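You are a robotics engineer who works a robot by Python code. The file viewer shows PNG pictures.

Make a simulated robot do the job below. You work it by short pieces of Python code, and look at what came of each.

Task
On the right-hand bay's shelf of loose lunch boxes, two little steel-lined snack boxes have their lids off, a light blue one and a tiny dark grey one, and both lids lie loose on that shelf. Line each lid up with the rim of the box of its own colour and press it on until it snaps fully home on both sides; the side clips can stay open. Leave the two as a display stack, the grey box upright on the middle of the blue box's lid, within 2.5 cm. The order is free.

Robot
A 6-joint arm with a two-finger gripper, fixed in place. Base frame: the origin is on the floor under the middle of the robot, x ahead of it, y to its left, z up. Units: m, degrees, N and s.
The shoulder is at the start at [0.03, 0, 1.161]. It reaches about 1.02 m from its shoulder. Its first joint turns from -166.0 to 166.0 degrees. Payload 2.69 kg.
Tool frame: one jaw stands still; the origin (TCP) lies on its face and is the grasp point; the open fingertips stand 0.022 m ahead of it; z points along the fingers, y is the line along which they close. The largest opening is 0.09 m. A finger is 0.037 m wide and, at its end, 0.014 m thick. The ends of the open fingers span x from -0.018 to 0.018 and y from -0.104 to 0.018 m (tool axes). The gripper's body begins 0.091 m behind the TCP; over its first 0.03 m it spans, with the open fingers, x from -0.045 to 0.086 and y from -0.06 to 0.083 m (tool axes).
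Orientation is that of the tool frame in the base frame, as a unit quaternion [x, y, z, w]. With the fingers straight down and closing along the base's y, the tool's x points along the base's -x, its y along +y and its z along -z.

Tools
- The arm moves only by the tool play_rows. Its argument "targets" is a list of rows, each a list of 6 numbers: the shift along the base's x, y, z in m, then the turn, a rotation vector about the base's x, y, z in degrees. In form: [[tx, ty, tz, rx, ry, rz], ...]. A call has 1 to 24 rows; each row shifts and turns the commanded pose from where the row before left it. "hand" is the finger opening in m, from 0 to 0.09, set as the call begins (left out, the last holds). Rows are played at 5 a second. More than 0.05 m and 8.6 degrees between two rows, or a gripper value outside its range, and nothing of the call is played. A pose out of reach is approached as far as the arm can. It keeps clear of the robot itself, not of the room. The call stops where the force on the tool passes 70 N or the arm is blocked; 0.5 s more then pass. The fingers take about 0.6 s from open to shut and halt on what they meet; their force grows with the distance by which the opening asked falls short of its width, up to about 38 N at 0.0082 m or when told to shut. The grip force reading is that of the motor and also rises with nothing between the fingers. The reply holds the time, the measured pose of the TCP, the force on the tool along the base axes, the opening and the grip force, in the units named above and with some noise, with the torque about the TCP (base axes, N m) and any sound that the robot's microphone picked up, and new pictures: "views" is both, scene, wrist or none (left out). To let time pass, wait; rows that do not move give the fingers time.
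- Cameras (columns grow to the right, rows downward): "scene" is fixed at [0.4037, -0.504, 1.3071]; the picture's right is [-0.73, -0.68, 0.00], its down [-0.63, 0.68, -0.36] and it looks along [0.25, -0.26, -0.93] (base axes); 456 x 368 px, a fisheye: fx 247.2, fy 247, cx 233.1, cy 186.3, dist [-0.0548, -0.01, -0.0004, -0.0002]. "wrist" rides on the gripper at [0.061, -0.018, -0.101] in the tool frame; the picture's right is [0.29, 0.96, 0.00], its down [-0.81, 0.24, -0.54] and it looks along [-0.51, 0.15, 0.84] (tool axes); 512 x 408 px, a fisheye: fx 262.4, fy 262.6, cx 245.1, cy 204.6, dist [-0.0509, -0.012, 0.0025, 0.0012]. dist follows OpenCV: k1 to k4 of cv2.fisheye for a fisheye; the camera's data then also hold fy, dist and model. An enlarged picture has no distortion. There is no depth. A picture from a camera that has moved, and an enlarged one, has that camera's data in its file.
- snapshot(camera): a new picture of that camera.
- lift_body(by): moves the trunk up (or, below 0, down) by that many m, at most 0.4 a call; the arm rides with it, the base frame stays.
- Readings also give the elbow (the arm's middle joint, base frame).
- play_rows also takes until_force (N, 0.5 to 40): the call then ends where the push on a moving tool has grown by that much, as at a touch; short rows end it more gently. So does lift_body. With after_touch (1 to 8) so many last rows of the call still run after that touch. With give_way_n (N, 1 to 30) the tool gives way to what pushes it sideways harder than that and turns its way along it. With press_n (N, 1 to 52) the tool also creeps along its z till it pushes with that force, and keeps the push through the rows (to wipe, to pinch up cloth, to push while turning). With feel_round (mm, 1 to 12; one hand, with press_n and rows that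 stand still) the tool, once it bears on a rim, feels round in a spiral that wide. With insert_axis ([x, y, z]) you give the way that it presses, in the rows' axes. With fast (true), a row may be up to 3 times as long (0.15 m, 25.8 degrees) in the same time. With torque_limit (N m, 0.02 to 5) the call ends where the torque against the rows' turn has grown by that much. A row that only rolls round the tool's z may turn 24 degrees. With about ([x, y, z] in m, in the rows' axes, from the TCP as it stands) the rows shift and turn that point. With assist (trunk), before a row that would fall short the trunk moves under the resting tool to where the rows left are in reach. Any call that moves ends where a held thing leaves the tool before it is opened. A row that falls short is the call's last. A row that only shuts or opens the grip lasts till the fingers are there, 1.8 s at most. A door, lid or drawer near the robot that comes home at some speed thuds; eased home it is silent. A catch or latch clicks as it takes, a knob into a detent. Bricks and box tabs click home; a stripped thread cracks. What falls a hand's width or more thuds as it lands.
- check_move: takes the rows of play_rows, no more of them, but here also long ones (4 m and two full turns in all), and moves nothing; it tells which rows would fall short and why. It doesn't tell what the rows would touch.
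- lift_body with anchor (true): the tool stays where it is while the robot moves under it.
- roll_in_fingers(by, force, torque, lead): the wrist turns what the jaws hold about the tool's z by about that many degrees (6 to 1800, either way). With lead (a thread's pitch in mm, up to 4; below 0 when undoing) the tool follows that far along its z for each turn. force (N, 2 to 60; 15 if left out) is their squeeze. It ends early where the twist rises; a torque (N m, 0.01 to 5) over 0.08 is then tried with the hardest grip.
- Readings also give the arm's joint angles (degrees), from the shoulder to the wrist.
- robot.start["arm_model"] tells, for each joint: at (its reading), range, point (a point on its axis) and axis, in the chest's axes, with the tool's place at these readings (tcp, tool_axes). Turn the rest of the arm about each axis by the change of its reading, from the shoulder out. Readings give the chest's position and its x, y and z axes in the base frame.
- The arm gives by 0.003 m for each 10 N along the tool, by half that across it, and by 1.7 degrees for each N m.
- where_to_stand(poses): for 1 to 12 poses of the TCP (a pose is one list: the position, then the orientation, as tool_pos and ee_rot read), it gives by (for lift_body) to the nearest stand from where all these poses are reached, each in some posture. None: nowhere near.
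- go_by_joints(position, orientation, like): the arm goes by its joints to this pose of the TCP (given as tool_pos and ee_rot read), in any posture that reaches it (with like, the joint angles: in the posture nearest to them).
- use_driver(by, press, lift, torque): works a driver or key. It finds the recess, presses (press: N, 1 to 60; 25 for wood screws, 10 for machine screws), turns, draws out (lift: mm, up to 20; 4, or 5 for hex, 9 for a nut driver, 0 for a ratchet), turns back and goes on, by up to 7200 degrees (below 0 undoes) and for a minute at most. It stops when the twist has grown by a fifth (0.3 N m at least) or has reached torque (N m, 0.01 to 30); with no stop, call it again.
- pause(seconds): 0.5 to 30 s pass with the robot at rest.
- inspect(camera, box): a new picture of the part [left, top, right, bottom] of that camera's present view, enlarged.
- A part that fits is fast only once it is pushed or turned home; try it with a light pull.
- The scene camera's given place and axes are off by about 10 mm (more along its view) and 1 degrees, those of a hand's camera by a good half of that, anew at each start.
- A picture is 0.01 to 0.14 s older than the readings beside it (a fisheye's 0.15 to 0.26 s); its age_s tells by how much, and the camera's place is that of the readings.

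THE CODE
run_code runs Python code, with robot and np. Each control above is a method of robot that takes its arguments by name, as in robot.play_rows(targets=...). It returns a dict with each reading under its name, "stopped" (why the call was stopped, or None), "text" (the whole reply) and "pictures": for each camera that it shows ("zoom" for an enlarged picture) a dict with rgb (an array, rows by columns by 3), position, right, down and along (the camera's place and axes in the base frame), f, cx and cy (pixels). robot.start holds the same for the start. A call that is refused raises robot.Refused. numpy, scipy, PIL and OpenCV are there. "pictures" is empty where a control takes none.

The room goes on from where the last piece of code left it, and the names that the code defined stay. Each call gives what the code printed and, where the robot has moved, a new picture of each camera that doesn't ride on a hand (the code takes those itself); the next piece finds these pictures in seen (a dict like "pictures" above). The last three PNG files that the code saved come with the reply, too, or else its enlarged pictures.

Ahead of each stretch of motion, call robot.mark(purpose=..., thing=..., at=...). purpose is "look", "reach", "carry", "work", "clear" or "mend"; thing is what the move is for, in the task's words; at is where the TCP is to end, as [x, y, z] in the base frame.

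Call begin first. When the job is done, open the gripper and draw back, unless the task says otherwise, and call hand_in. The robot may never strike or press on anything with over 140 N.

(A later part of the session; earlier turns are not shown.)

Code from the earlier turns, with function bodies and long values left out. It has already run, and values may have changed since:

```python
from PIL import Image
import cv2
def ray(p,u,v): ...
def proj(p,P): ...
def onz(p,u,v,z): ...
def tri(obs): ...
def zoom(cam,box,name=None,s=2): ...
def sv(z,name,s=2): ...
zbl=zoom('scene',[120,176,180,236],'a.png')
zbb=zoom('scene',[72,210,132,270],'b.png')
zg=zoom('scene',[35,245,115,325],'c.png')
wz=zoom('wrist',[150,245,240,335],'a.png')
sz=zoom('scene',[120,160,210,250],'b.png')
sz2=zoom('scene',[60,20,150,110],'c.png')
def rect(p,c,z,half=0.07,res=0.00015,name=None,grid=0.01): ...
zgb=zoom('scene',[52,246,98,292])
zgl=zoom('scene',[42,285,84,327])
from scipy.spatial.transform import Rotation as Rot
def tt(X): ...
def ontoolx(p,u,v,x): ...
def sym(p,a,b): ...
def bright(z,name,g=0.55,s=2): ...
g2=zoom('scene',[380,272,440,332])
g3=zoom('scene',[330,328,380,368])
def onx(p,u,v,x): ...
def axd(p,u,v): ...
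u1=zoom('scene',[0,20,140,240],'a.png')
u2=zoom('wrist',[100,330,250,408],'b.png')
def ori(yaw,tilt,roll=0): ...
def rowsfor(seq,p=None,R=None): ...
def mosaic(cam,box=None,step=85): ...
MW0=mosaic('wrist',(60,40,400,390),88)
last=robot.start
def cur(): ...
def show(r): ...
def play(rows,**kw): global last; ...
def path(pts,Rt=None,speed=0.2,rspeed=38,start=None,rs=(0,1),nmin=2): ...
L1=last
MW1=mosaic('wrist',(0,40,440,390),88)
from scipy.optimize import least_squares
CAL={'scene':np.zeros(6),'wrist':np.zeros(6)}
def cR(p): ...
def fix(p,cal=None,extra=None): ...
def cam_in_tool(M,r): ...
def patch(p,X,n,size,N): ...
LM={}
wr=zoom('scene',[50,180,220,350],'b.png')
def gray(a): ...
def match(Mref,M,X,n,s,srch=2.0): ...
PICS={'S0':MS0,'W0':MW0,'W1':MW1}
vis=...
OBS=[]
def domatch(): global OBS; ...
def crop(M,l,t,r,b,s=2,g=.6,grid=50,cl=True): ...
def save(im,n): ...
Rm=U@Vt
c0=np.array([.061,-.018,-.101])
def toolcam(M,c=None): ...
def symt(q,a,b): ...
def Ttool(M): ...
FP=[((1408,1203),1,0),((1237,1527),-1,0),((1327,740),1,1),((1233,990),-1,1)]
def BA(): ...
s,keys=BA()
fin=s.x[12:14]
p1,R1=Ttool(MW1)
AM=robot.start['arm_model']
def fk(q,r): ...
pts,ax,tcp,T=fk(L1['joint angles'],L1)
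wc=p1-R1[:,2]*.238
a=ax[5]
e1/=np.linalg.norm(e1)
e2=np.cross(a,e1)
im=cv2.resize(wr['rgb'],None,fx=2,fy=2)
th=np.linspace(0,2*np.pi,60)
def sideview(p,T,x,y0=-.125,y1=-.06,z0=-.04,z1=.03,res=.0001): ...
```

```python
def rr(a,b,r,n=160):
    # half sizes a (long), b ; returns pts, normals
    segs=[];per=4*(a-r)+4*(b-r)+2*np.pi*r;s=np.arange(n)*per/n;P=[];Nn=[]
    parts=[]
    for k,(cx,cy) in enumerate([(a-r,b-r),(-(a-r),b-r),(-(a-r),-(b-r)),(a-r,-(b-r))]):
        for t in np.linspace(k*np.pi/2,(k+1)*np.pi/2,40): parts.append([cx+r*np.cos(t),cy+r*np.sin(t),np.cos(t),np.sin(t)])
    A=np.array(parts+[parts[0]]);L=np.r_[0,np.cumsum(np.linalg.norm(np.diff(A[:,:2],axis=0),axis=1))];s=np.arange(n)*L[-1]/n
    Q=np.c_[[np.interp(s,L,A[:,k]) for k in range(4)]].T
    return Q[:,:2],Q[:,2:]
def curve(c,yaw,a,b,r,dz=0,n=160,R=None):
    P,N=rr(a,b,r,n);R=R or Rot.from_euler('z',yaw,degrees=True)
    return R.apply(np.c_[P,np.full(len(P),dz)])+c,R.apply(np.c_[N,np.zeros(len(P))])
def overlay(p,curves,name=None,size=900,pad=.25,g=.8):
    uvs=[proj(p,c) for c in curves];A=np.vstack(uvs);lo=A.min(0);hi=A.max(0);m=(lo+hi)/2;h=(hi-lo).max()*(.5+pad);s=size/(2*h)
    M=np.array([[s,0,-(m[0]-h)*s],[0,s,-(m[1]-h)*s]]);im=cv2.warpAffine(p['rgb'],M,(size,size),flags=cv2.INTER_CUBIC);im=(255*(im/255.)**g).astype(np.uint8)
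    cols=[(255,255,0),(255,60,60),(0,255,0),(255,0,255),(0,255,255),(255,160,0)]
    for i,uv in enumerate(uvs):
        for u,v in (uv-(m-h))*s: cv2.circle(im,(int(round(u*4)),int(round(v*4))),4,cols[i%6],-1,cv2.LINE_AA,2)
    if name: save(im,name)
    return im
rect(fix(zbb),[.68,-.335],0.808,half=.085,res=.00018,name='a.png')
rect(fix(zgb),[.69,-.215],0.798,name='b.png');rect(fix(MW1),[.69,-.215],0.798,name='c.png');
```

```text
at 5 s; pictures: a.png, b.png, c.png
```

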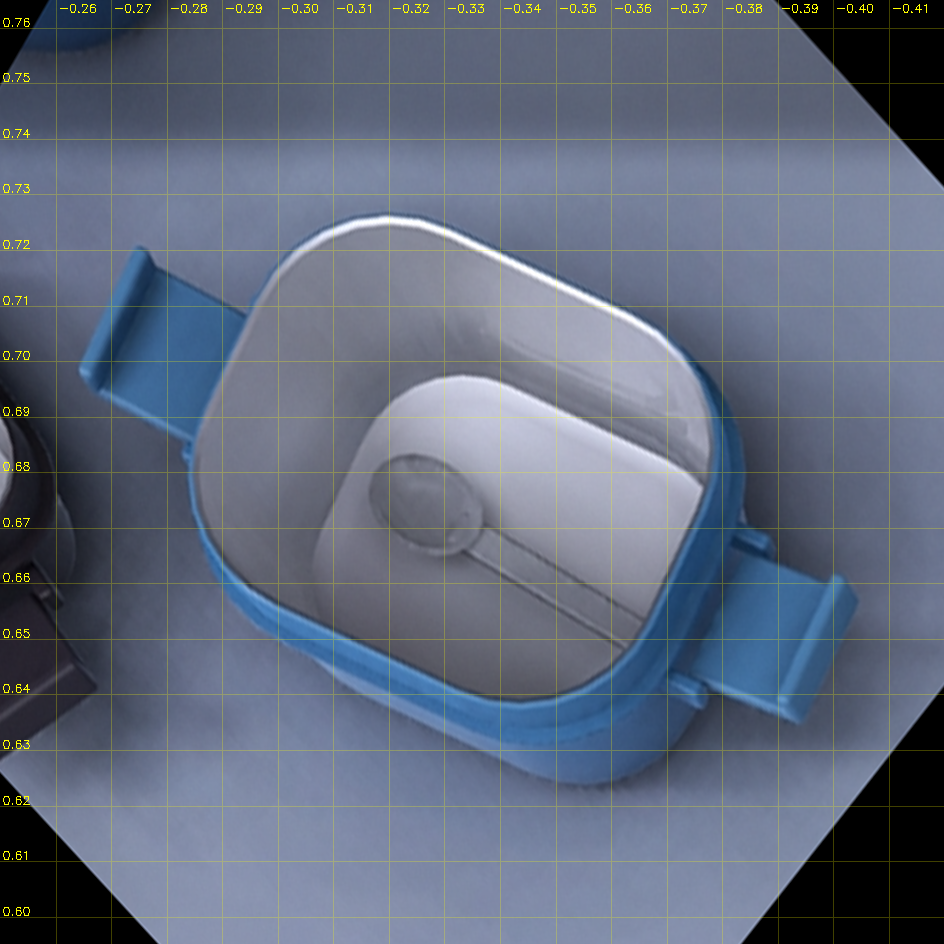

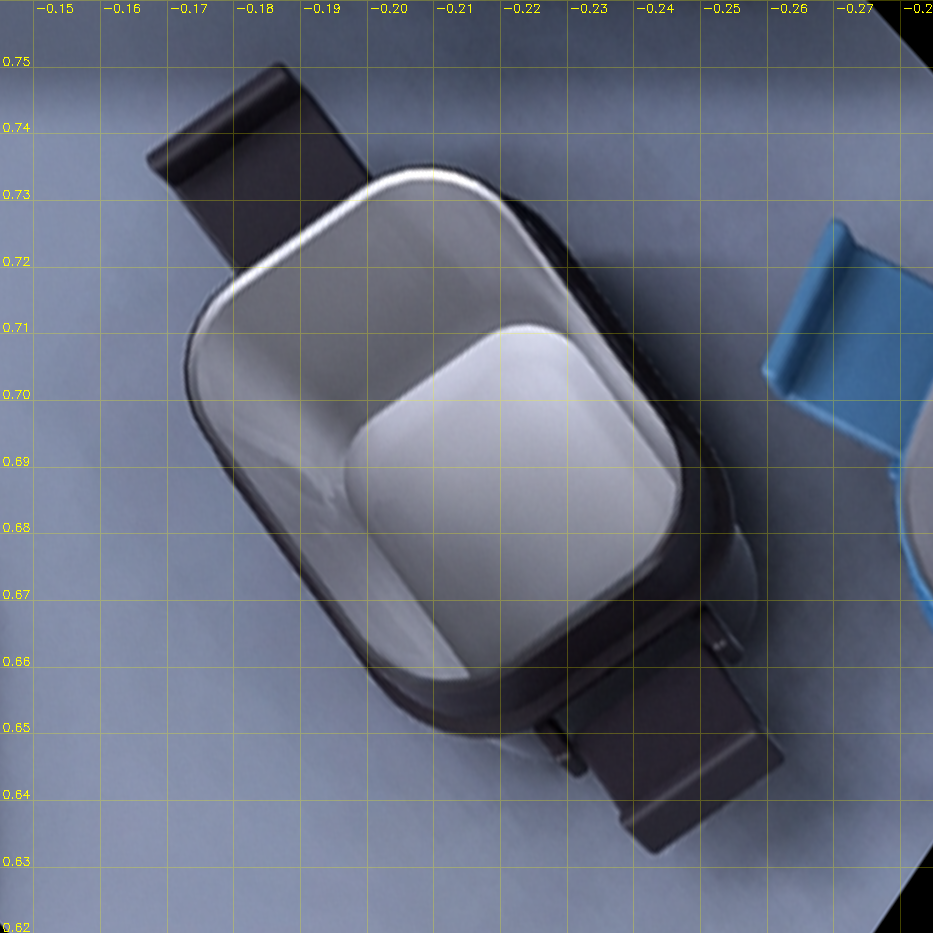

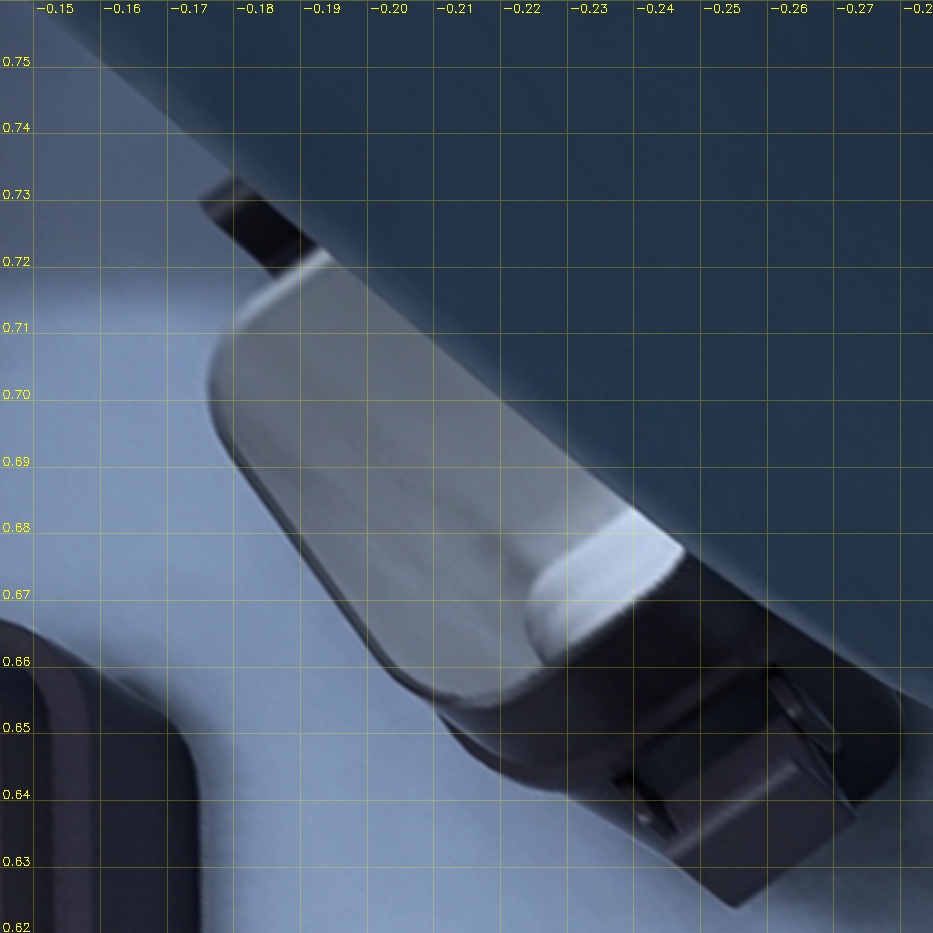

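```python
def ik(p,R,r=None):
    r=r or last;q0=np.array(r['joint angles'],float);idx=[0,1,3,4,5,6]
    def f(x):
        q=q0.copy();q[idx]=x;_,_,t,T=fk(q,r);return np.r_[(t-p)*5,(T.T-R.as_matrix()).ravel()]
    s=least_squares(f,q0[idx]);q=q0.copy();q[idx]=s.x;return q,s.cost
def clear(p,R,xs=.700,zlo=1.063):
    p=np.array(p,float);q,c=ik(p,R);pts,ax,tcp,T=fk(q,last);a=ax[5]/np.linalg.norm(ax[5]);e1=np.cross(a,[0,0,1]);e1/=np.linalg.norm(e1);e2=np.cross(a,e1);th=np.linspace(0,2*np.pi,72)
    wc=p+R.apply([0,0,-.238])
    P=[wc+h*a+.034*(np.cos(th)[:,None]*e1+np.sin(th)[:,None]*e2) for h in(-.035,.035)]
    P+=[p+R.apply(np.c_[.036*np.cos(th),.036*np.sin(th),np.full(72,z)]) for z in np.arange(-.22,-.12,.02)]
    P+=[p+R.apply([[x,y,z] for x in(-.045,.086) for y in(-.06,.083) for z in(-.09,-.135)])]
    P=np.vstack(P);dx=xs-P[:,0];dz=zlo-P[:,2];d=np.where((dx>0)&(dz>0),np.hypot(dx,dz),np.maximum(dx,dz))
    return round(float(d.min()),4),q.round(0),round(c,6)
PIV=np.array([-.041,-.083])
TIP90=np.array([[-.074,-.030],[-.0875,-.008],[-.0915,0],[-.096,.0048],[-.101,.0065],[-.105,.002]])
def movtip(w):
    ang=np.radians((0.09-w)/.01*6.3);c,s_=np.cos(ang),np.sin(ang);v=TIP90-PIV
    return PIV+np.c_[c*v[:,0]+s_*v[:,1],-s_*v[:,0]+c*v[:,1]]
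print(movtip(.08).round(4),movtip(.063).round(4))
for t in (14,18,21,24):
  for rho in (7,9):
    R=ori(0,t,rho);m=movtip(.083);ml=min(R.apply([.014,*v])[2] for v in m);fl=R.apply([.0155,.002,.023])[2]
    zt=.765-min(ml,fl)
    # tcp so that pad touches lid top edge
    yv=R.apply([0,1,0]);ty=.0413+(0.774-zt)*yv[2]/yv[1]
    rel=np.array([.004,ty,zt-.764]);Rz=Rot.from_euler('z',65,degrees=True)
    print(t,rho,'mov-fix',round(ml-fl,4),rel.round(4),clear([.670,-.479,.764]+rel,R),clear([.6825,-.331,.812]+Rz.apply(rel),Rz*R))
```

```text
[[-0.068  -0.0267]
 [-0.079  -0.0034]
 [-0.0821  0.005 ]
 [-0.086   0.0103]
 [-0.0908  0.0125]
 [-0.0953  0.0085]] [[-0.0571 -0.0227]
 [-0.0635  0.0023]
 [-0.065   0.0111]
 [-0.0679  0.017 ]
 [-0.0722  0.0201]
 [-0.0773  0.017 ]]
14 7 mov-fix 0.0004 [0.004  0.0393 0.0266] (0.0454, array([ 39.,  82.,   0.,  39.,  18.,  54., -48.]), np.float64(0.0)) (0.0018, array([  31.,   71.,    0.,   55.,   15.,   64., -103.]), np.float64(0.0))
14 9 mov-fix -0.003 [0.004  0.0382 0.0294] (0.0447, array([ 39.,  83.,   0.,  35.,  19.,  57., -48.]), np.float64(0.0)) (-0.0063, array([  31.,   72.,    0.,   51.,   14.,   68., -102.]), np.float64(0.0))
18 7 mov-fix 0.0002 [0.004  0.0392 0.0272] (0.062, array([ 39.,  79.,   0.,  45.,  23.,  48., -53.]), np.float64(0.0)) (0.0087, array([  33.,   72.,    0.,   54.,   19.,   65., -106.]), np.float64(0.0))
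18 9 mov-fix -0.0031 [0.004  0.0381 0.0302] (0.0613, array([ 40.,  80.,   0.,  42.,  24.,  51., -53.]), np.float64(0.0)) (0.0007, array([  32.,   73.,    0.,   50.,   18.,   69., -104.]), np.float64(0.0))
21 7 mov-fix 0.0001 [0.004  0.0391 0.0276] (0.075, array([ 40.,  78.,   0.,  49.,  27.,  44., -57.]), np.float64(0.0)) (0.0141, array([  33.,   72.,    0.,   53.,   22.,   66., -108.]), np.float64(0.0))
21 9 mov-fix -0.0033 [0.004  0.038  0.0307] (0.0743, array([ 41.,  79.,   0.,  47.,  28.,  47., -57.]), np.float64(0.0)) (0.0061, array([  33.,   74.,    0.,   50.,   21.,   70., -106.]), np.float64(0.0))
24 7 mov-fix -0.0001 [0.004  0.0391 0.0279] (0.0886, array([ 41.,  77.,   0.,  53.,  32.,  41., -62.]), np.float64(0.0)) (0.0198, array([  34.,   73.,    0.,   52.,   25.,   68., -110.]), np.float64(0.0))
24 9 mov-fix -0.0034 [0.004  0.038  0.0311] (0.0878, array([ 41.,  77.,   0.,  50.,  33.,  44., -62.]), np.float64(0.0)) (0.0118, array([  34.,   74.,    0.,   49.,   24.,   71., -108.]), np.float64(0.0))
at 5 s; pictures: none, as the robot has not moved
```

```python
def cur():
    w=robot.snapshot(camera='wrist')['pictures']['wrist'];p,R=Ttool(w);return p,Rot.from_matrix(R)
def chk(rows,start=None):
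    p,R=start or cur();out=[]
    for r in rows:
        p=p+r[:3];R=Rot.from_rotvec(r[3:],degrees=True)*R;out.append(clear(p,R)[0])
    print('clear',out,robot.check_move(targets=[[float(x) for x in r] for r in rows])['text']);return min(out)
Rg=ori(0,21,7)
rows=path([[.655,-.438,.865],[.675,-.437,.812]],Rg,speed=.18,rs=(0,.8))
if chk(rows)>.02:
    robot.mark(purpose='reach',thing='light blue lid',at=[.676,-.438,.791])
    play(rows,hand=0.09)
    L2=last;MW2=mosaic('wrist',(0,0,440,390),88);p2,R2=Ttool(MW2);print(p2,(Rot.from_matrix(R2)*Rg.inv()).as_rotvec(degrees=True))
    Image.fromarray(MW2['rgb']).resize((1280,1020)).save('b.png')
    rect(fix(MW2),[.668,-.482],0.774,half=.08,res=.00017,name='a.png')
```

```text
clear [0.1488, 0.1312, 0.1095, 0.0923, 0.0815, 0.0685, 0.0668] every row is in reach
{'stopped': None, 'clock': 6.6, 'tool_pos': [0.6737, -0.4379, 0.8103], 'ee_rot': [0.01, 0.981, 0.061, 0.184], 'contact_force': [0.4, 1.3, 0.1], 'wrist_torque': [-0.03, -0.01, -0.01], 'width': 0.0902, 'gripper_force': 0.1, 'joint angles': [39.8, 74.6, 0.0, 53.0, 27.8, 43.3, -57.5]}
   joints allow a turn about the tool's z of: [230.0, -110.0]
[ 0.67490436 -0.43801247  0.81015858] [ 0.05560333 -0.08007835  0.07809549]
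at 7 s; pictures: scene, b.png, a.png
```

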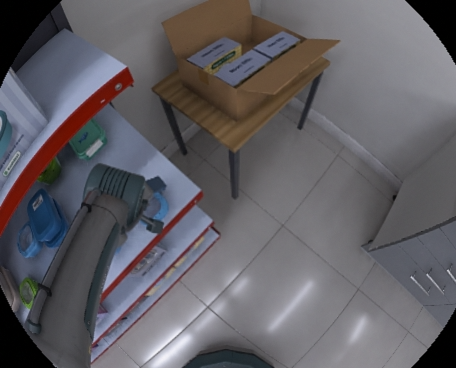

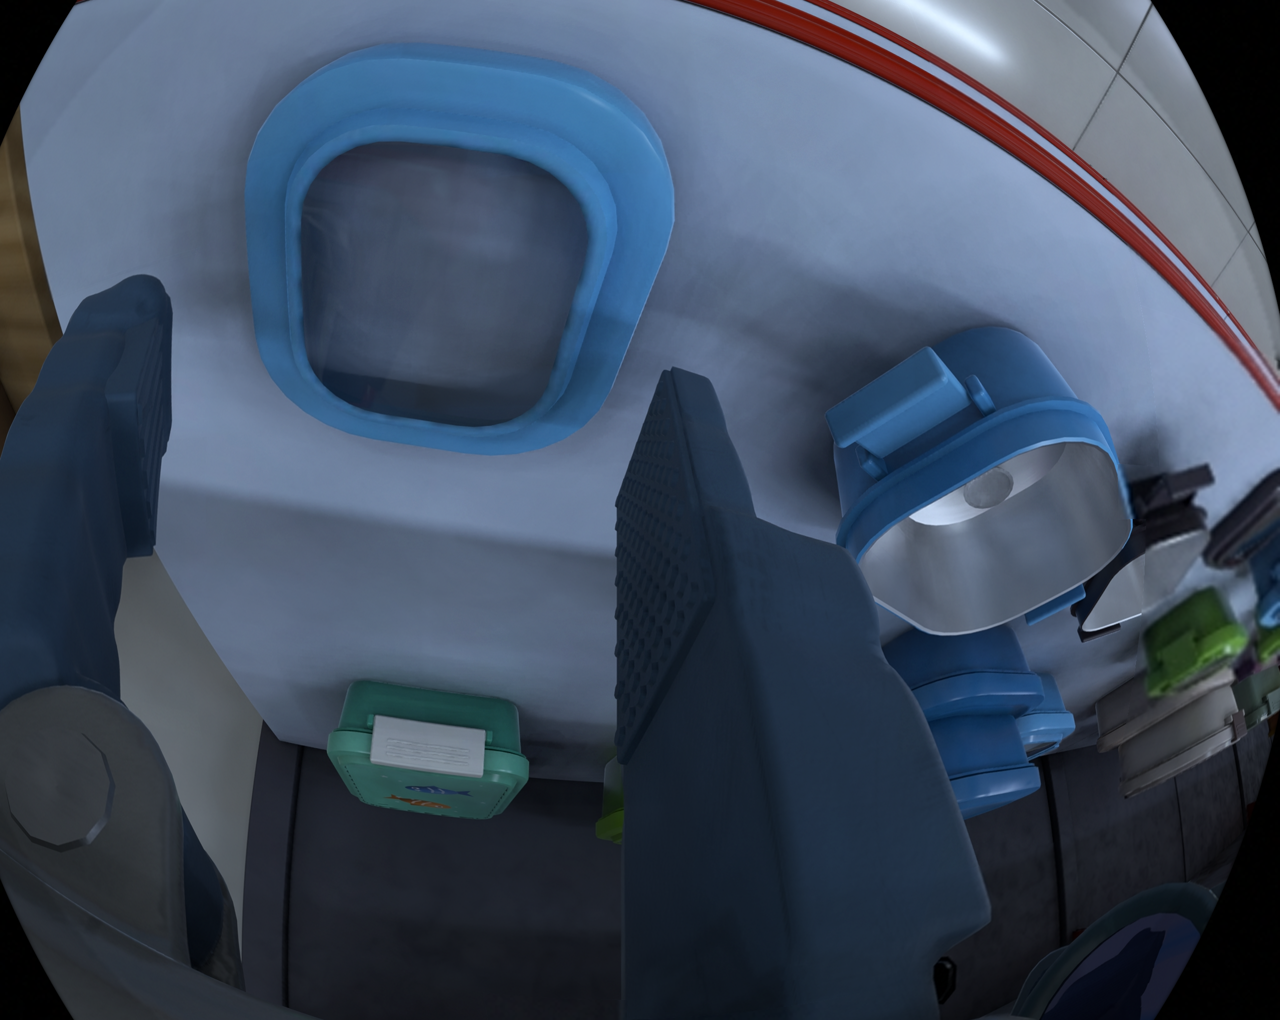

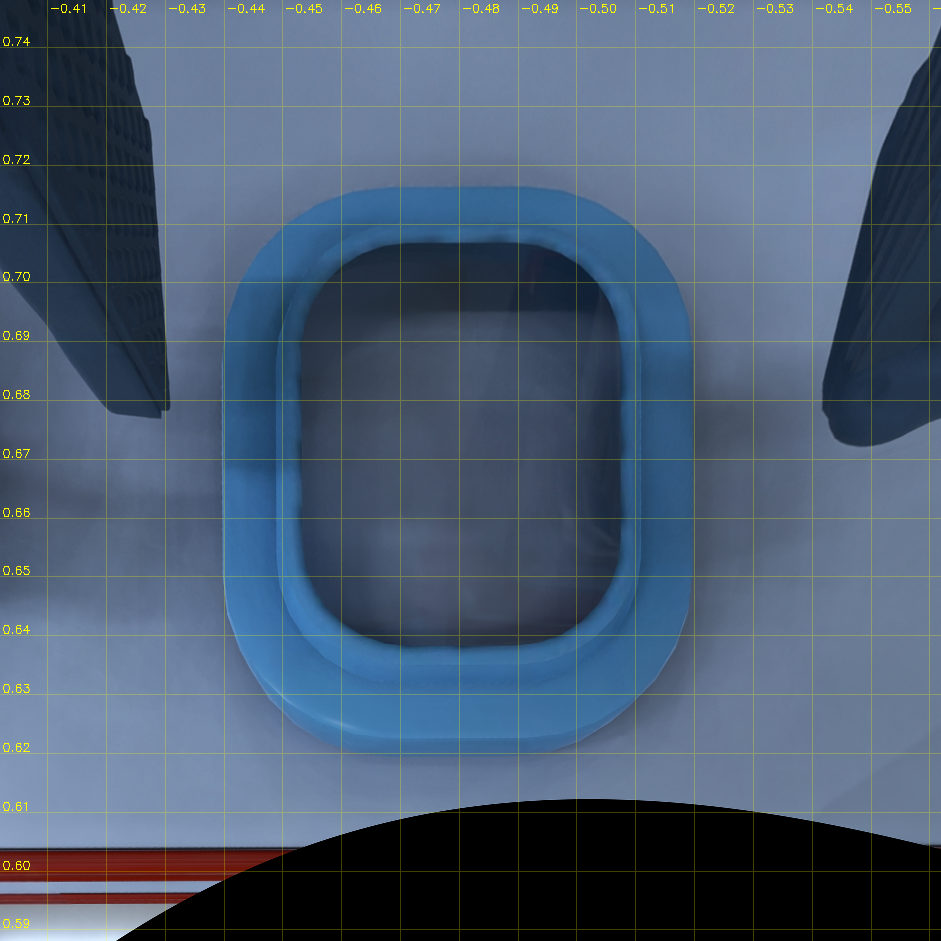

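```python
PICS['W2']=MW2;PICS['Sbl']=zbl;PICS['Sbb']=zbb;PICS['Sgb']=zgb;PICS['Sgl']=zgl
from scipy.ndimage import map_coordinates,gaussian_filter1d
def chan(M,kind):
    key='ch_'+kind
    if key not in M:
        a=cv2.GaussianBlur(M['rgb'].astype(np.float32),(0,0),.8)
        M[key]=(a[...,2]-a[...,0])/(a[...,2]+a[...,0]+10) if kind=='blue' else -np.sqrt(a.mean(2)/255.)
    return M[key]
# objects: x,y,z(top edge),yaw ; shapes a,b,r,h
OBJ={'bl':np.array([.670,-.479,.773,0.]),'bb':np.array([.6825,-.331,.808,65.]),'gb':np.array([.6985,-.208,.794,35.]),'gl':np.array([.66,-.085,.773,0.])}
SH={'bl':np.array([.048,.041,.028,.010]),'bb':np.array([.045,.038,.025,0]),'gb':np.array([.035,.028,.014,0]),'gl':np.array([.038,.0315,.017,.010])}
def edges(M,pose,sh,lid,kind,srch=12,R=None,mask=None,thr=None,n=160):
    F=fix(M);P,N=curve(pose[:3],pose[3],*sh[:3],R=R,n=n);up=(R.apply([0,0,1]) if R else np.array([0,0,1.]))
    facing=((F['position']-P)*N).sum(1)>0;low=facing&lid;P=P-low[:,None]*sh[3]*up
    uv=proj(F,P);T=np.cross(up,N);tg=proj(F,P+T*1e-4)-uv;tg/=np.linalg.norm(tg,axis=1)[:,None];nn=np.c_[tg[:,1],-tg[:,0]];nn*=np.sign(((proj(F,P+N*1e-4)-uv)*nn).sum(1))[:,None]
    ss=np.arange(-srch,srch+.01,.25);G=uv[:,None]+ss[None,:,None]*nn[:,None];v=map_coordinates(chan(M,kind),[G[...,1],G[...,0]],order=1,mode='nearest')
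    g=gaussian_filter1d(v,3,axis=1,order=1)*4*(-1 if lid else 1);i=g.argmax(1);ok=(g.max(1)>(thr or .015))&(i>0)&(i<len(ss)-1)
    E=uv+ss[i][:,None]*nn
    if mask is not None: ok&=mask(E)
    return E[ok],low[ok]
def sd(P,a,b,r):
    q=np.abs(P)-[a-r,b-r];return np.linalg.norm(np.maximum(q,0),axis=1)+np.minimum(q.max(1),0)-r
def camrays(M,E):
    q=dict(M);q['right'],q['down'],q['along']=np.eye(3);return np.array([ray(q,*e) for e in E])
def eres(F,D,low,pose,sh,R=None):
    R=R or Rot.from_euler('z',pose[3],degrees=True);o=R.inv().apply(F['position']-pose[:3]);d=R.inv().apply(D@np.array([F['right'],F['down'],F['along']]))
    t=(-low.astype(float)*sh[3]-o[2])/d[:,2];P=(o+t[:,None]*d)[:,:2];s0=sd(P,*sh[:3]);g=np.c_[sd(P+[1e-5,0],*sh[:3])-s0,sd(P+[0,1e-5],*sh[:3])-s0]/1e-5
    return s0/np.sqrt(1+((g*d[:,:2]).sum(1)/d[:,2])**2)/t   # radians
FING=np.array([(1330,728),(1420,745),(1515,1030),(1700,1090),(1770,1300),(1990,1820),(1860,2040),(1225,2040),(1222,990)],np.int32)
def nofing(E): return np.array([cv2.pointPolygonTest(FING,(float(u),float(v)),True)<-12 for u,v in E])
EV=[('bl','Sbl'),('bl','W0'),('bl','W1'),('bl','W2'),('bb','Sbb'),('bb','W2'),('gb','Sgb'),('gb','W1'),('gl','Sgl'),('gl','W1')]
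ED={}
def getedges(srch):
    for o,v in EV:
        M=PICS[v];E,low=edges(M,OBJ[o],SH[o],o[1]=='l','blue' if o[0]=='b' else 'dark',srch,mask=nofing if v[0]=='W' else None);ED[o,v]=(camrays(M,E),low,E)
EX={}
def BA2(sp=.0015,sr=.001,verbose=True):
    global fin
    keys=list(vis);wv=[v for v in PICS if v[0]=='W'];ob=list(OBJ)
    def unpack(x):
        i=14;P=x[i:i+3*len(keys)].reshape(-1,3);i+=P.size;ex=x[i:i+6*len(wv)].reshape(-1,6);i+=ex.size;O=x[i:].reshape(-1,8);return P,ex,O
    def res(x,parts=False):
        cal={'scene':x[:6],'wrist':x[6:12]};P,ex,O=unpack(x);F={v:fix(M,cal,ex[wv.index(v)] if v in wv else 0) for v,M in PICS.items()};r=[];pr={}
        for k,v,uv in OBS: r+=list((proj(F[v],P[keys.index(k)])[0]-uv)/0.7)
        p,R=Ttool(MW0);F0=fix(MW0,cal,0)
        for uv,sg,tip in FP: r+=list((proj(F0,p+R@[sg*x[12],.0003,.022 if tip else x[13]])[0]-uv)/2.)
        r+=list((proj(fix(g3,cal),p+R@[-x[12],.0003,.022]+F['W0']['position']-F0['position'])[0]-[183/2,250/2])/1.)
        for k in 'ABCD': r.append(P[keys.index(k),2]/.001)
        pr['pts']=np.array(r)
        r+=list(x[:12]/np.array([.008,.008,.015,.015,.015,.015,.005,.005,.01,.008,.008,.008]));r+=list((ex/np.array([sp]*3+[sr]*3)).ravel())
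        for (o,v),(D,low,E) in ED.items():
            z=O[ob.index(o)];e=eres(F[v],D,low,np.r_[z[:3],z[3]*1000],z[4:]);pr[o,v]=e*1000;r+=list(e/.002)
        for o,z in zip(ob,O): r.append((z[7]-(.010 if o[1]=='l' else 0))/.0005)
        r.append((O[0,2]-O[0,7]-O[3,2]+O[3,7])/.0003)
        return pr if parts else np.array(r)
    x0=np.r_[CAL['scene'],CAL['wrist'],fin,np.concatenate([LM[k][0] for k in keys]),np.concatenate([PICS[v].get('extra',np.zeros(6)) for v in wv]),np.concatenate([np.r_[OBJ[o][:3],OBJ[o][3]/1000,SH[o]] for o in ob])]
    s=least_squares(res,x0,loss='cauchy',x_scale=.001,max_nfev=40);x=s.x;P,ex,O=unpack(x)
    CAL['scene']=x[:6].copy();CAL['wrist']=x[6:12].copy();fin=x[12:14]
    for k,Q in zip(keys,P): LM[k]=(Q,)+LM[k][1:]
    for v,e in zip(wv,ex): PICS[v]['extra']=e
    for o,z in zip(ob,O): OBJ[o]=np.r_[z[:3],z[3]*1000];SH[o]=z[4:]
    if verbose:
        print('cost',s.cost,x[:14].round(4));print({k:(len(v),round(float(np.median(np.abs(v))),2)) for k,v in res(x,True).items()})
        for v,e in zip(wv,ex): print(v,(cR(PICS[v])@e[:3]).round(4),e[3:].round(4))
        for o in ob: print(o,OBJ[o].round(4),SH[o].round(4))
vis['fish']=['S0','W0','W1'];
getedges(25);BA2(verbose=False);getedges(10);BA2(verbose=False);getedges(5);BA2()
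def ov(o,v,size=450):
    c=[curve(OBJ[o][:3],OBJ[o][3],*SH[o][:3],n=80)[0]]
    if o[1]=='l': c.append(c[0]-[0,0,SH[o][3]])
    return overlay(fix(PICS[v]),c,size=size,pad=.12)
save(np.vstack([np.hstack([ov(*e) for e in EV[i:i+3]]) for i in(1,4,7)]),'a.png')
```

```text
cost 57.6357002451683 [ 0.0015 -0.0018 -0.0062  0.002  -0.0109  0.013  -0.005   0.004   0.0072  0.0056 -0.0002 -0.0059  0.0146 -0.0463]
{'pts': (58, 0.12), ('bl', 'Sbl'): (160, 0.21), ('bl', 'W0'): (160, 0.19), ('bl', 'W1'): (160, 0.18), ('bl', 'W2'): (160, 0.26), ('bb', 'Sbb'): (160, 0.23), ('bb', 'W2'): (140, 0.34), ('gb', 'Sgb'): (160, 0.18), ('gb', 'W1'): (84, 0.24), ('gl', 'Sgl'): (160, 0.26), ('gl', 'W1'): (153, 0.36)}
W0 [-0.0003  0.0001  0.001 ] [ 0.0001  0.0003 -0.0001]
W1 [ 0.001  -0.0004 -0.0025] [-0.0003 -0.     -0.0003]
W2 [ 0.0001  0.0005 -0.0001] [ 0.0004 -0.0003  0.0026]
bl [ 0.6691 -0.4807  0.7724 -0.0986] [0.0487 0.0415 0.0298 0.01  ]
bb [ 0.6832 -0.3323  0.8047 64.6712] [0.0442 0.0372 0.0266 0.    ]
gb [ 0.6966 -0.2113  0.7947 35.3462] [ 0.0358  0.0279  0.0173 -0.    ]
gl [ 0.6582 -0.0824  0.7722  0.294 ] [0.0396 0.0325 0.0204 0.0098]
at 7 s; pictures: a.png
```

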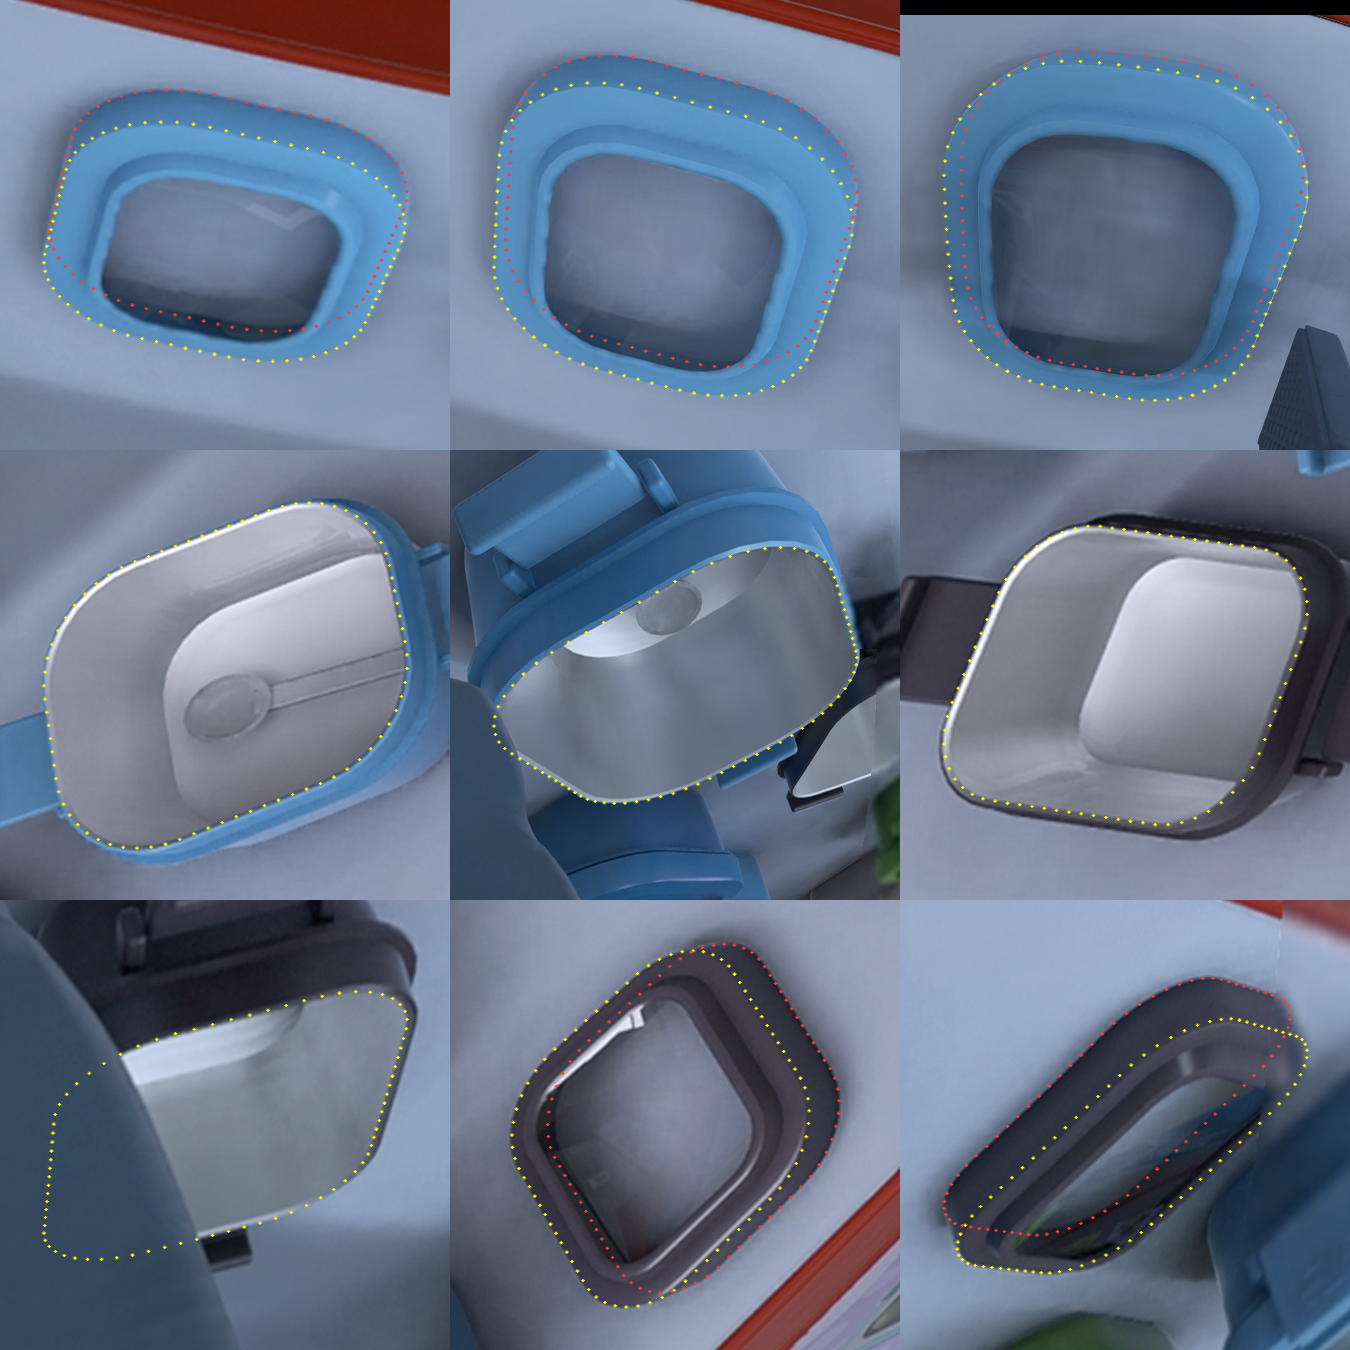

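```python
def retool(M,r):
    M.setdefault('pos_given',np.array(M['position']));R=cR(M)@Rm.T;M['position']=np.array(r['tool_pos'])+R@c0
    print('rot diff',(Rot.from_matrix(R)*Rot.from_quat(r['ee_rot']).inv()).as_rotvec(degrees=True).round(2),'pos diff',(M['position']-M['pos_given']).round(4))
for M,r in((MW0,robot.start),(MW1,L1),(MW2,L2)): retool(M,r)
BA2(verbose=False);getedges(5);BA2()
print(toolcam(MW0)['position'])
print('corner',tri([(fix(sz),836/2,304/2),(fix(MW1),454,693)]))
for x in (.69,.70,.71):
    print(x,onx(fix(sz2),755/2,645/2,x),onx(fix(sz2),808/2,742/2,x-.003),onx(fix(u1),65/2,911/2,x))
u2['position']=MW0['position'];u2['extra']=MW0['extra'];wz['position']=MW0['position'];wz['extra']=MW0['extra']
print('upper tab',tri([(fix(u2),322/2,773/2),(fix(sz2),809/2,771/2)]))
```

```text
rot diff [-0.01 -0.04 -0.01] pos diff [-0.002   0.0016 -0.0001]
rot diff [0.01 0.04 0.01] pos diff [ 0.0011 -0.     -0.0022]
rot diff [-0.03  0.17 -0.05] pos diff [-0.0012  0.0001  0.0001]
cost 51.33269107859244 [ 0.002  -0.0004 -0.0064  0.0025 -0.0102  0.0151 -0.0049  0.004   0.007   0.0052 -0.0017 -0.0043  0.0146 -0.0464]
{'pts': (58, 0.1), ('bl', 'Sbl'): (160, 0.26), ('bl', 'W0'): (160, 0.19), ('bl', 'W1'): (160, 0.19), ('bl', 'W2'): (160, 0.22), ('bb', 'Sbb'): (160, 0.24), ('bb', 'W2'): (135, 0.26), ('gb', 'Sgb'): (160, 0.16), ('gb', 'W1'): (83, 0.21), ('gl', 'Sgl'): (160, 0.23), ('gl', 'W1'): (153, 0.37)}
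W0 [ 0.0004 -0.0005  0.0007] [ 0.      0.0004 -0.    ]
W1 [-0.0009 -0.     -0.0007] [-0.0002 -0.0001 -0.0005]
W2 [ 0.0004  0.0004 -0.0005] [ 0.0004 -0.0004  0.0017]
bl [ 0.668  -0.4807  0.7724 -0.2049] [0.0487 0.0415 0.0298 0.01  ]
bb [ 0.6824 -0.3324  0.8046 64.4116] [0.0442 0.0371 0.0264 0.    ]
gb [ 0.6961 -0.2114  0.7946 35.2214] [0.0358 0.0279 0.0173 0.    ]
gl [ 0.6581 -0.0825  0.7721  0.2065] [0.0397 0.0325 0.0204 0.0098]
[ 0.05274855 -0.02060952 -0.09723926]
corner (array([ 0.60117862, -0.59875271,  0.76285784]), [np.float64(0.00013053059322176987), np.float64(0.0001305305932218798)])
0.69 [ 0.69       -0.59502193  1.10881092] [ 0.687      -0.59405295  1.07838336] [ 0.69       -0.24239855  1.10799553]
0.7 [ 0.7        -0.59817324  1.10173808] [ 0.697      -0.59720344  1.07017252] [ 0.7        -0.23334932  1.10089448]
0.71 [ 0.71       -0.60132454  1.09466524] [ 0.707      -0.60035392  1.06196168] [ 0.71       -0.2243001   1.09379343]
upper tab (array([ 0.7032687 , -0.5941953 ,  1.05633244]), [np.float64(0.0005542768044188662), np.float64(0.0005542768044188678)])
at 7 s; pictures: none, as the robot has not moved
```

```python
def cur(): return np.array(last['tool_pos']),Rot.from_quat(last['ee_rot'])
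p,R=cur();d=np.array([.674,-.4398,.7935])-p
rows=[np.r_[d/4,0,0,0]]*4+[[0,0,-.001,0,0,0]]*7
play(rows,until_force=3)
sv(robot.snapshot(camera='wrist')['pictures']['wrist'],'a.png')
```

```text
{'stopped': "stopped in row 11: the force on the tool changed by as much as was asked; the commanded pose now lies on the row's line, as far along as the tool got", 'clock': 9.5, 'tool_pos': [0.6759, -0.4385, 0.7862], 'ee_rot': [0.01, 0.981, 0.061, 0.184], 'contact_force': [-0.2, 0.3, -1.3], 'wrist_torque': [0.0, -0.03, 0.01], 'width': 0.0902, 'gripper_force': 0.0, 'joint angles': [39.8, 77.5, 0.0, 50.5, 28.0, 42.9, -57.8]}
   joints allow a turn about the tool's z of: [230.0, -110.0] | stopped in row 11: the force on the tool changed by as much as was asked; the commanded pose now lies on the row's line, as far along as the tool got
at 10 s; pictures: scene, a.png
```

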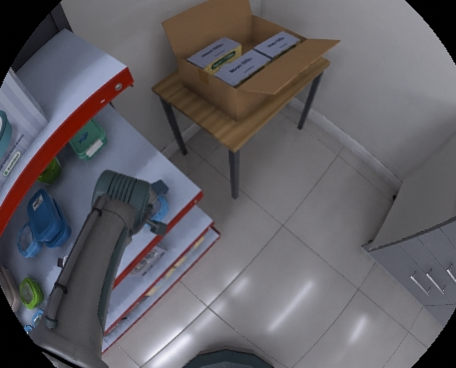

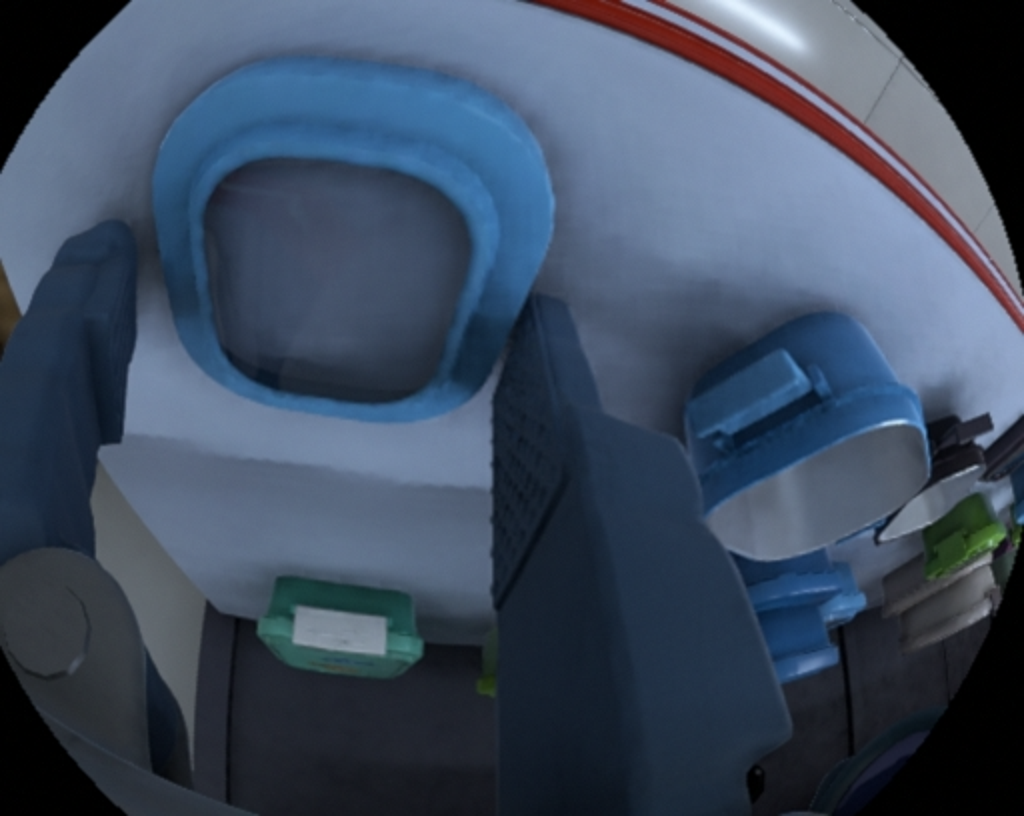

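```python
L3=last;MW3=mosaic('wrist',(0,0,500,390),88);retool(MW3,L3);PICS['W3']=MW3;EV+=[('bl','W3'),('bb','W3')]
getedges(40);BA2(verbose=False);getedges(12);BA2(verbose=False);getedges(5);BA2()
print(toolcam(MW0)['position'])
save(crop(MW3,100,300,1600,1200,.85,grid=0),'a.png')
zs=zoom('scene',[125,160,195,230],'b.png')
```

```text
rot diff [-0.06  0.1  -0.05] pos diff [-0.0017  0.      0.0004]
cost 66.47930699261954 [ 0.0018 -0.0005 -0.0065  0.0025 -0.0098  0.0161 -0.0048  0.004   0.007   0.0054 -0.0024 -0.003   0.0146 -0.0464]
{'pts': (58, 0.09), ('bl', 'Sbl'): (160, 0.27), ('bl', 'W0'): (160, 0.19), ('bl', 'W1'): (160, 0.19), ('bl', 'W2'): (160, 0.24), ('bb', 'Sbb'): (160, 0.28), ('bb', 'W2'): (136, 0.32), ('gb', 'Sgb'): (160, 0.18), ('gb', 'W1'): (83, 0.22), ('gl', 'Sgl'): (160, 0.25), ('gl', 'W1'): (154, 0.36), ('bl', 'W3'): (144, 0.39), ('bb', 'W3'): (138, 0.29)}
W0 [ 0.0005 -0.0002  0.0007] [-0.0001  0.0005 -0.0002]
W1 [-0.0007 -0.0001 -0.0007] [-0.0003 -0.0001 -0.0009]
W2 [ 0.0008  0.0002 -0.0006] [ 0.     -0.0004  0.0006]
W3 [-0.0004  0.0001  0.0003] [ 0.001  -0.      0.0021]
bl [ 0.6684 -0.4809  0.7722 -0.2692] [0.0487 0.0414 0.0298 0.0101]
bb [ 0.6829 -0.3325  0.8043 64.4097] [ 0.0443  0.0372  0.0266 -0.    ]
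gb [ 0.6968 -0.2115  0.7944 35.1773] [0.0358 0.0279 0.0173 0.    ]
gl [ 0.6588 -0.0824  0.7719  0.17  ] [0.0397 0.0325 0.0204 0.0098]
[ 0.05275615 -0.02053717 -0.09724548]
at 10 s; pictures: a.png, b.png
```

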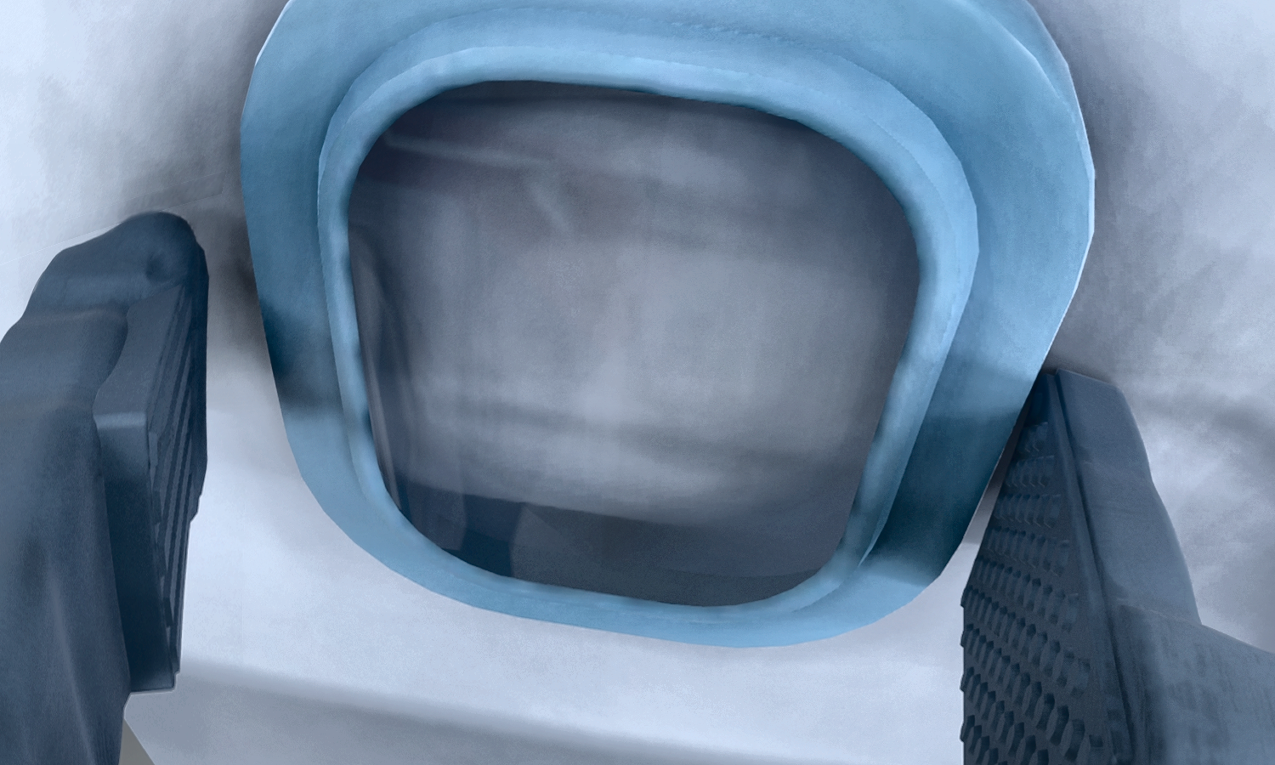

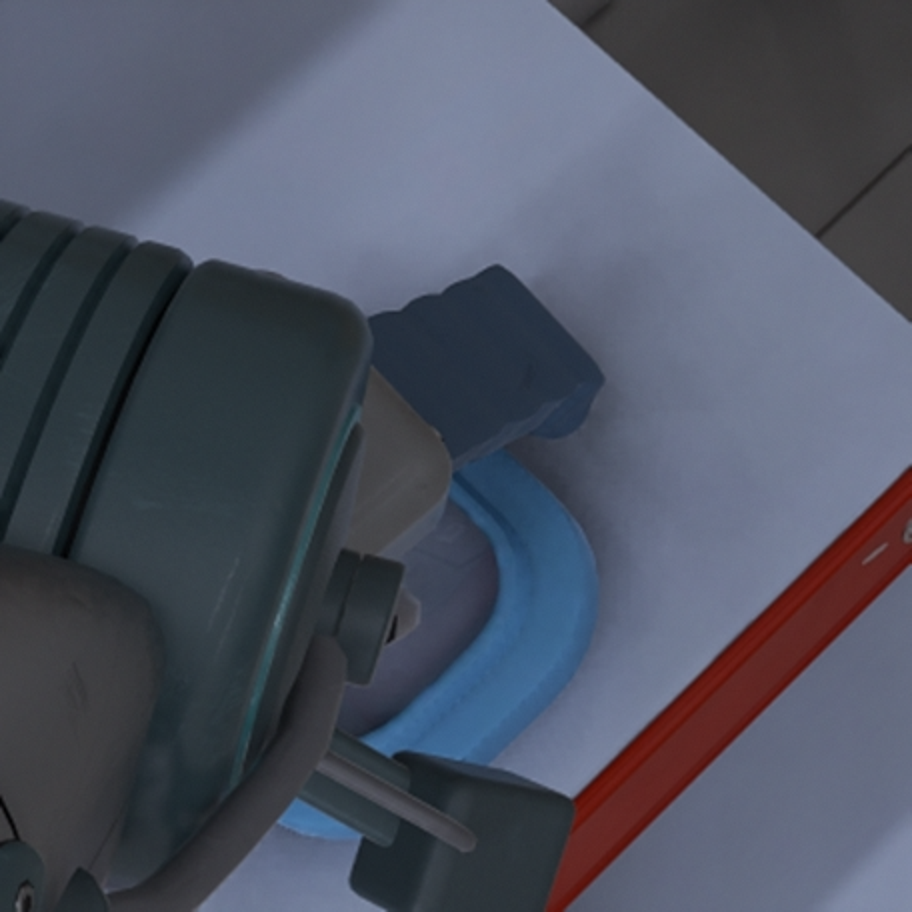

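```python
play([[0,-.002,.0007,0,0,0],[0]*6,[0]*6,[0]*6],hand=0.066)
sv(robot.snapshot(camera='wrist')['pictures']['wrist'],'a.png')
```

```text
{'stopped': None, 'clock': 10.4, 'tool_pos': [0.6763, -0.4403, 0.7869], 'ee_rot': [0.01, 0.981, 0.061, 0.182], 'contact_force': [0.5, -0.4, -0.1], 'wrist_torque': [0.04, 0.0, 0.05], 'width': 0.0819, 'gripper_force': 38.1, 'joint angles': [39.9, 77.7, 0.0, 49.9, 27.8, 43.4, -57.6]}
   mean force: [-0.15, 0.01, 0.09] | joints allow a turn about the tool's z of: [230.0, -110.0]
at 10 s; pictures: scene, a.png
```

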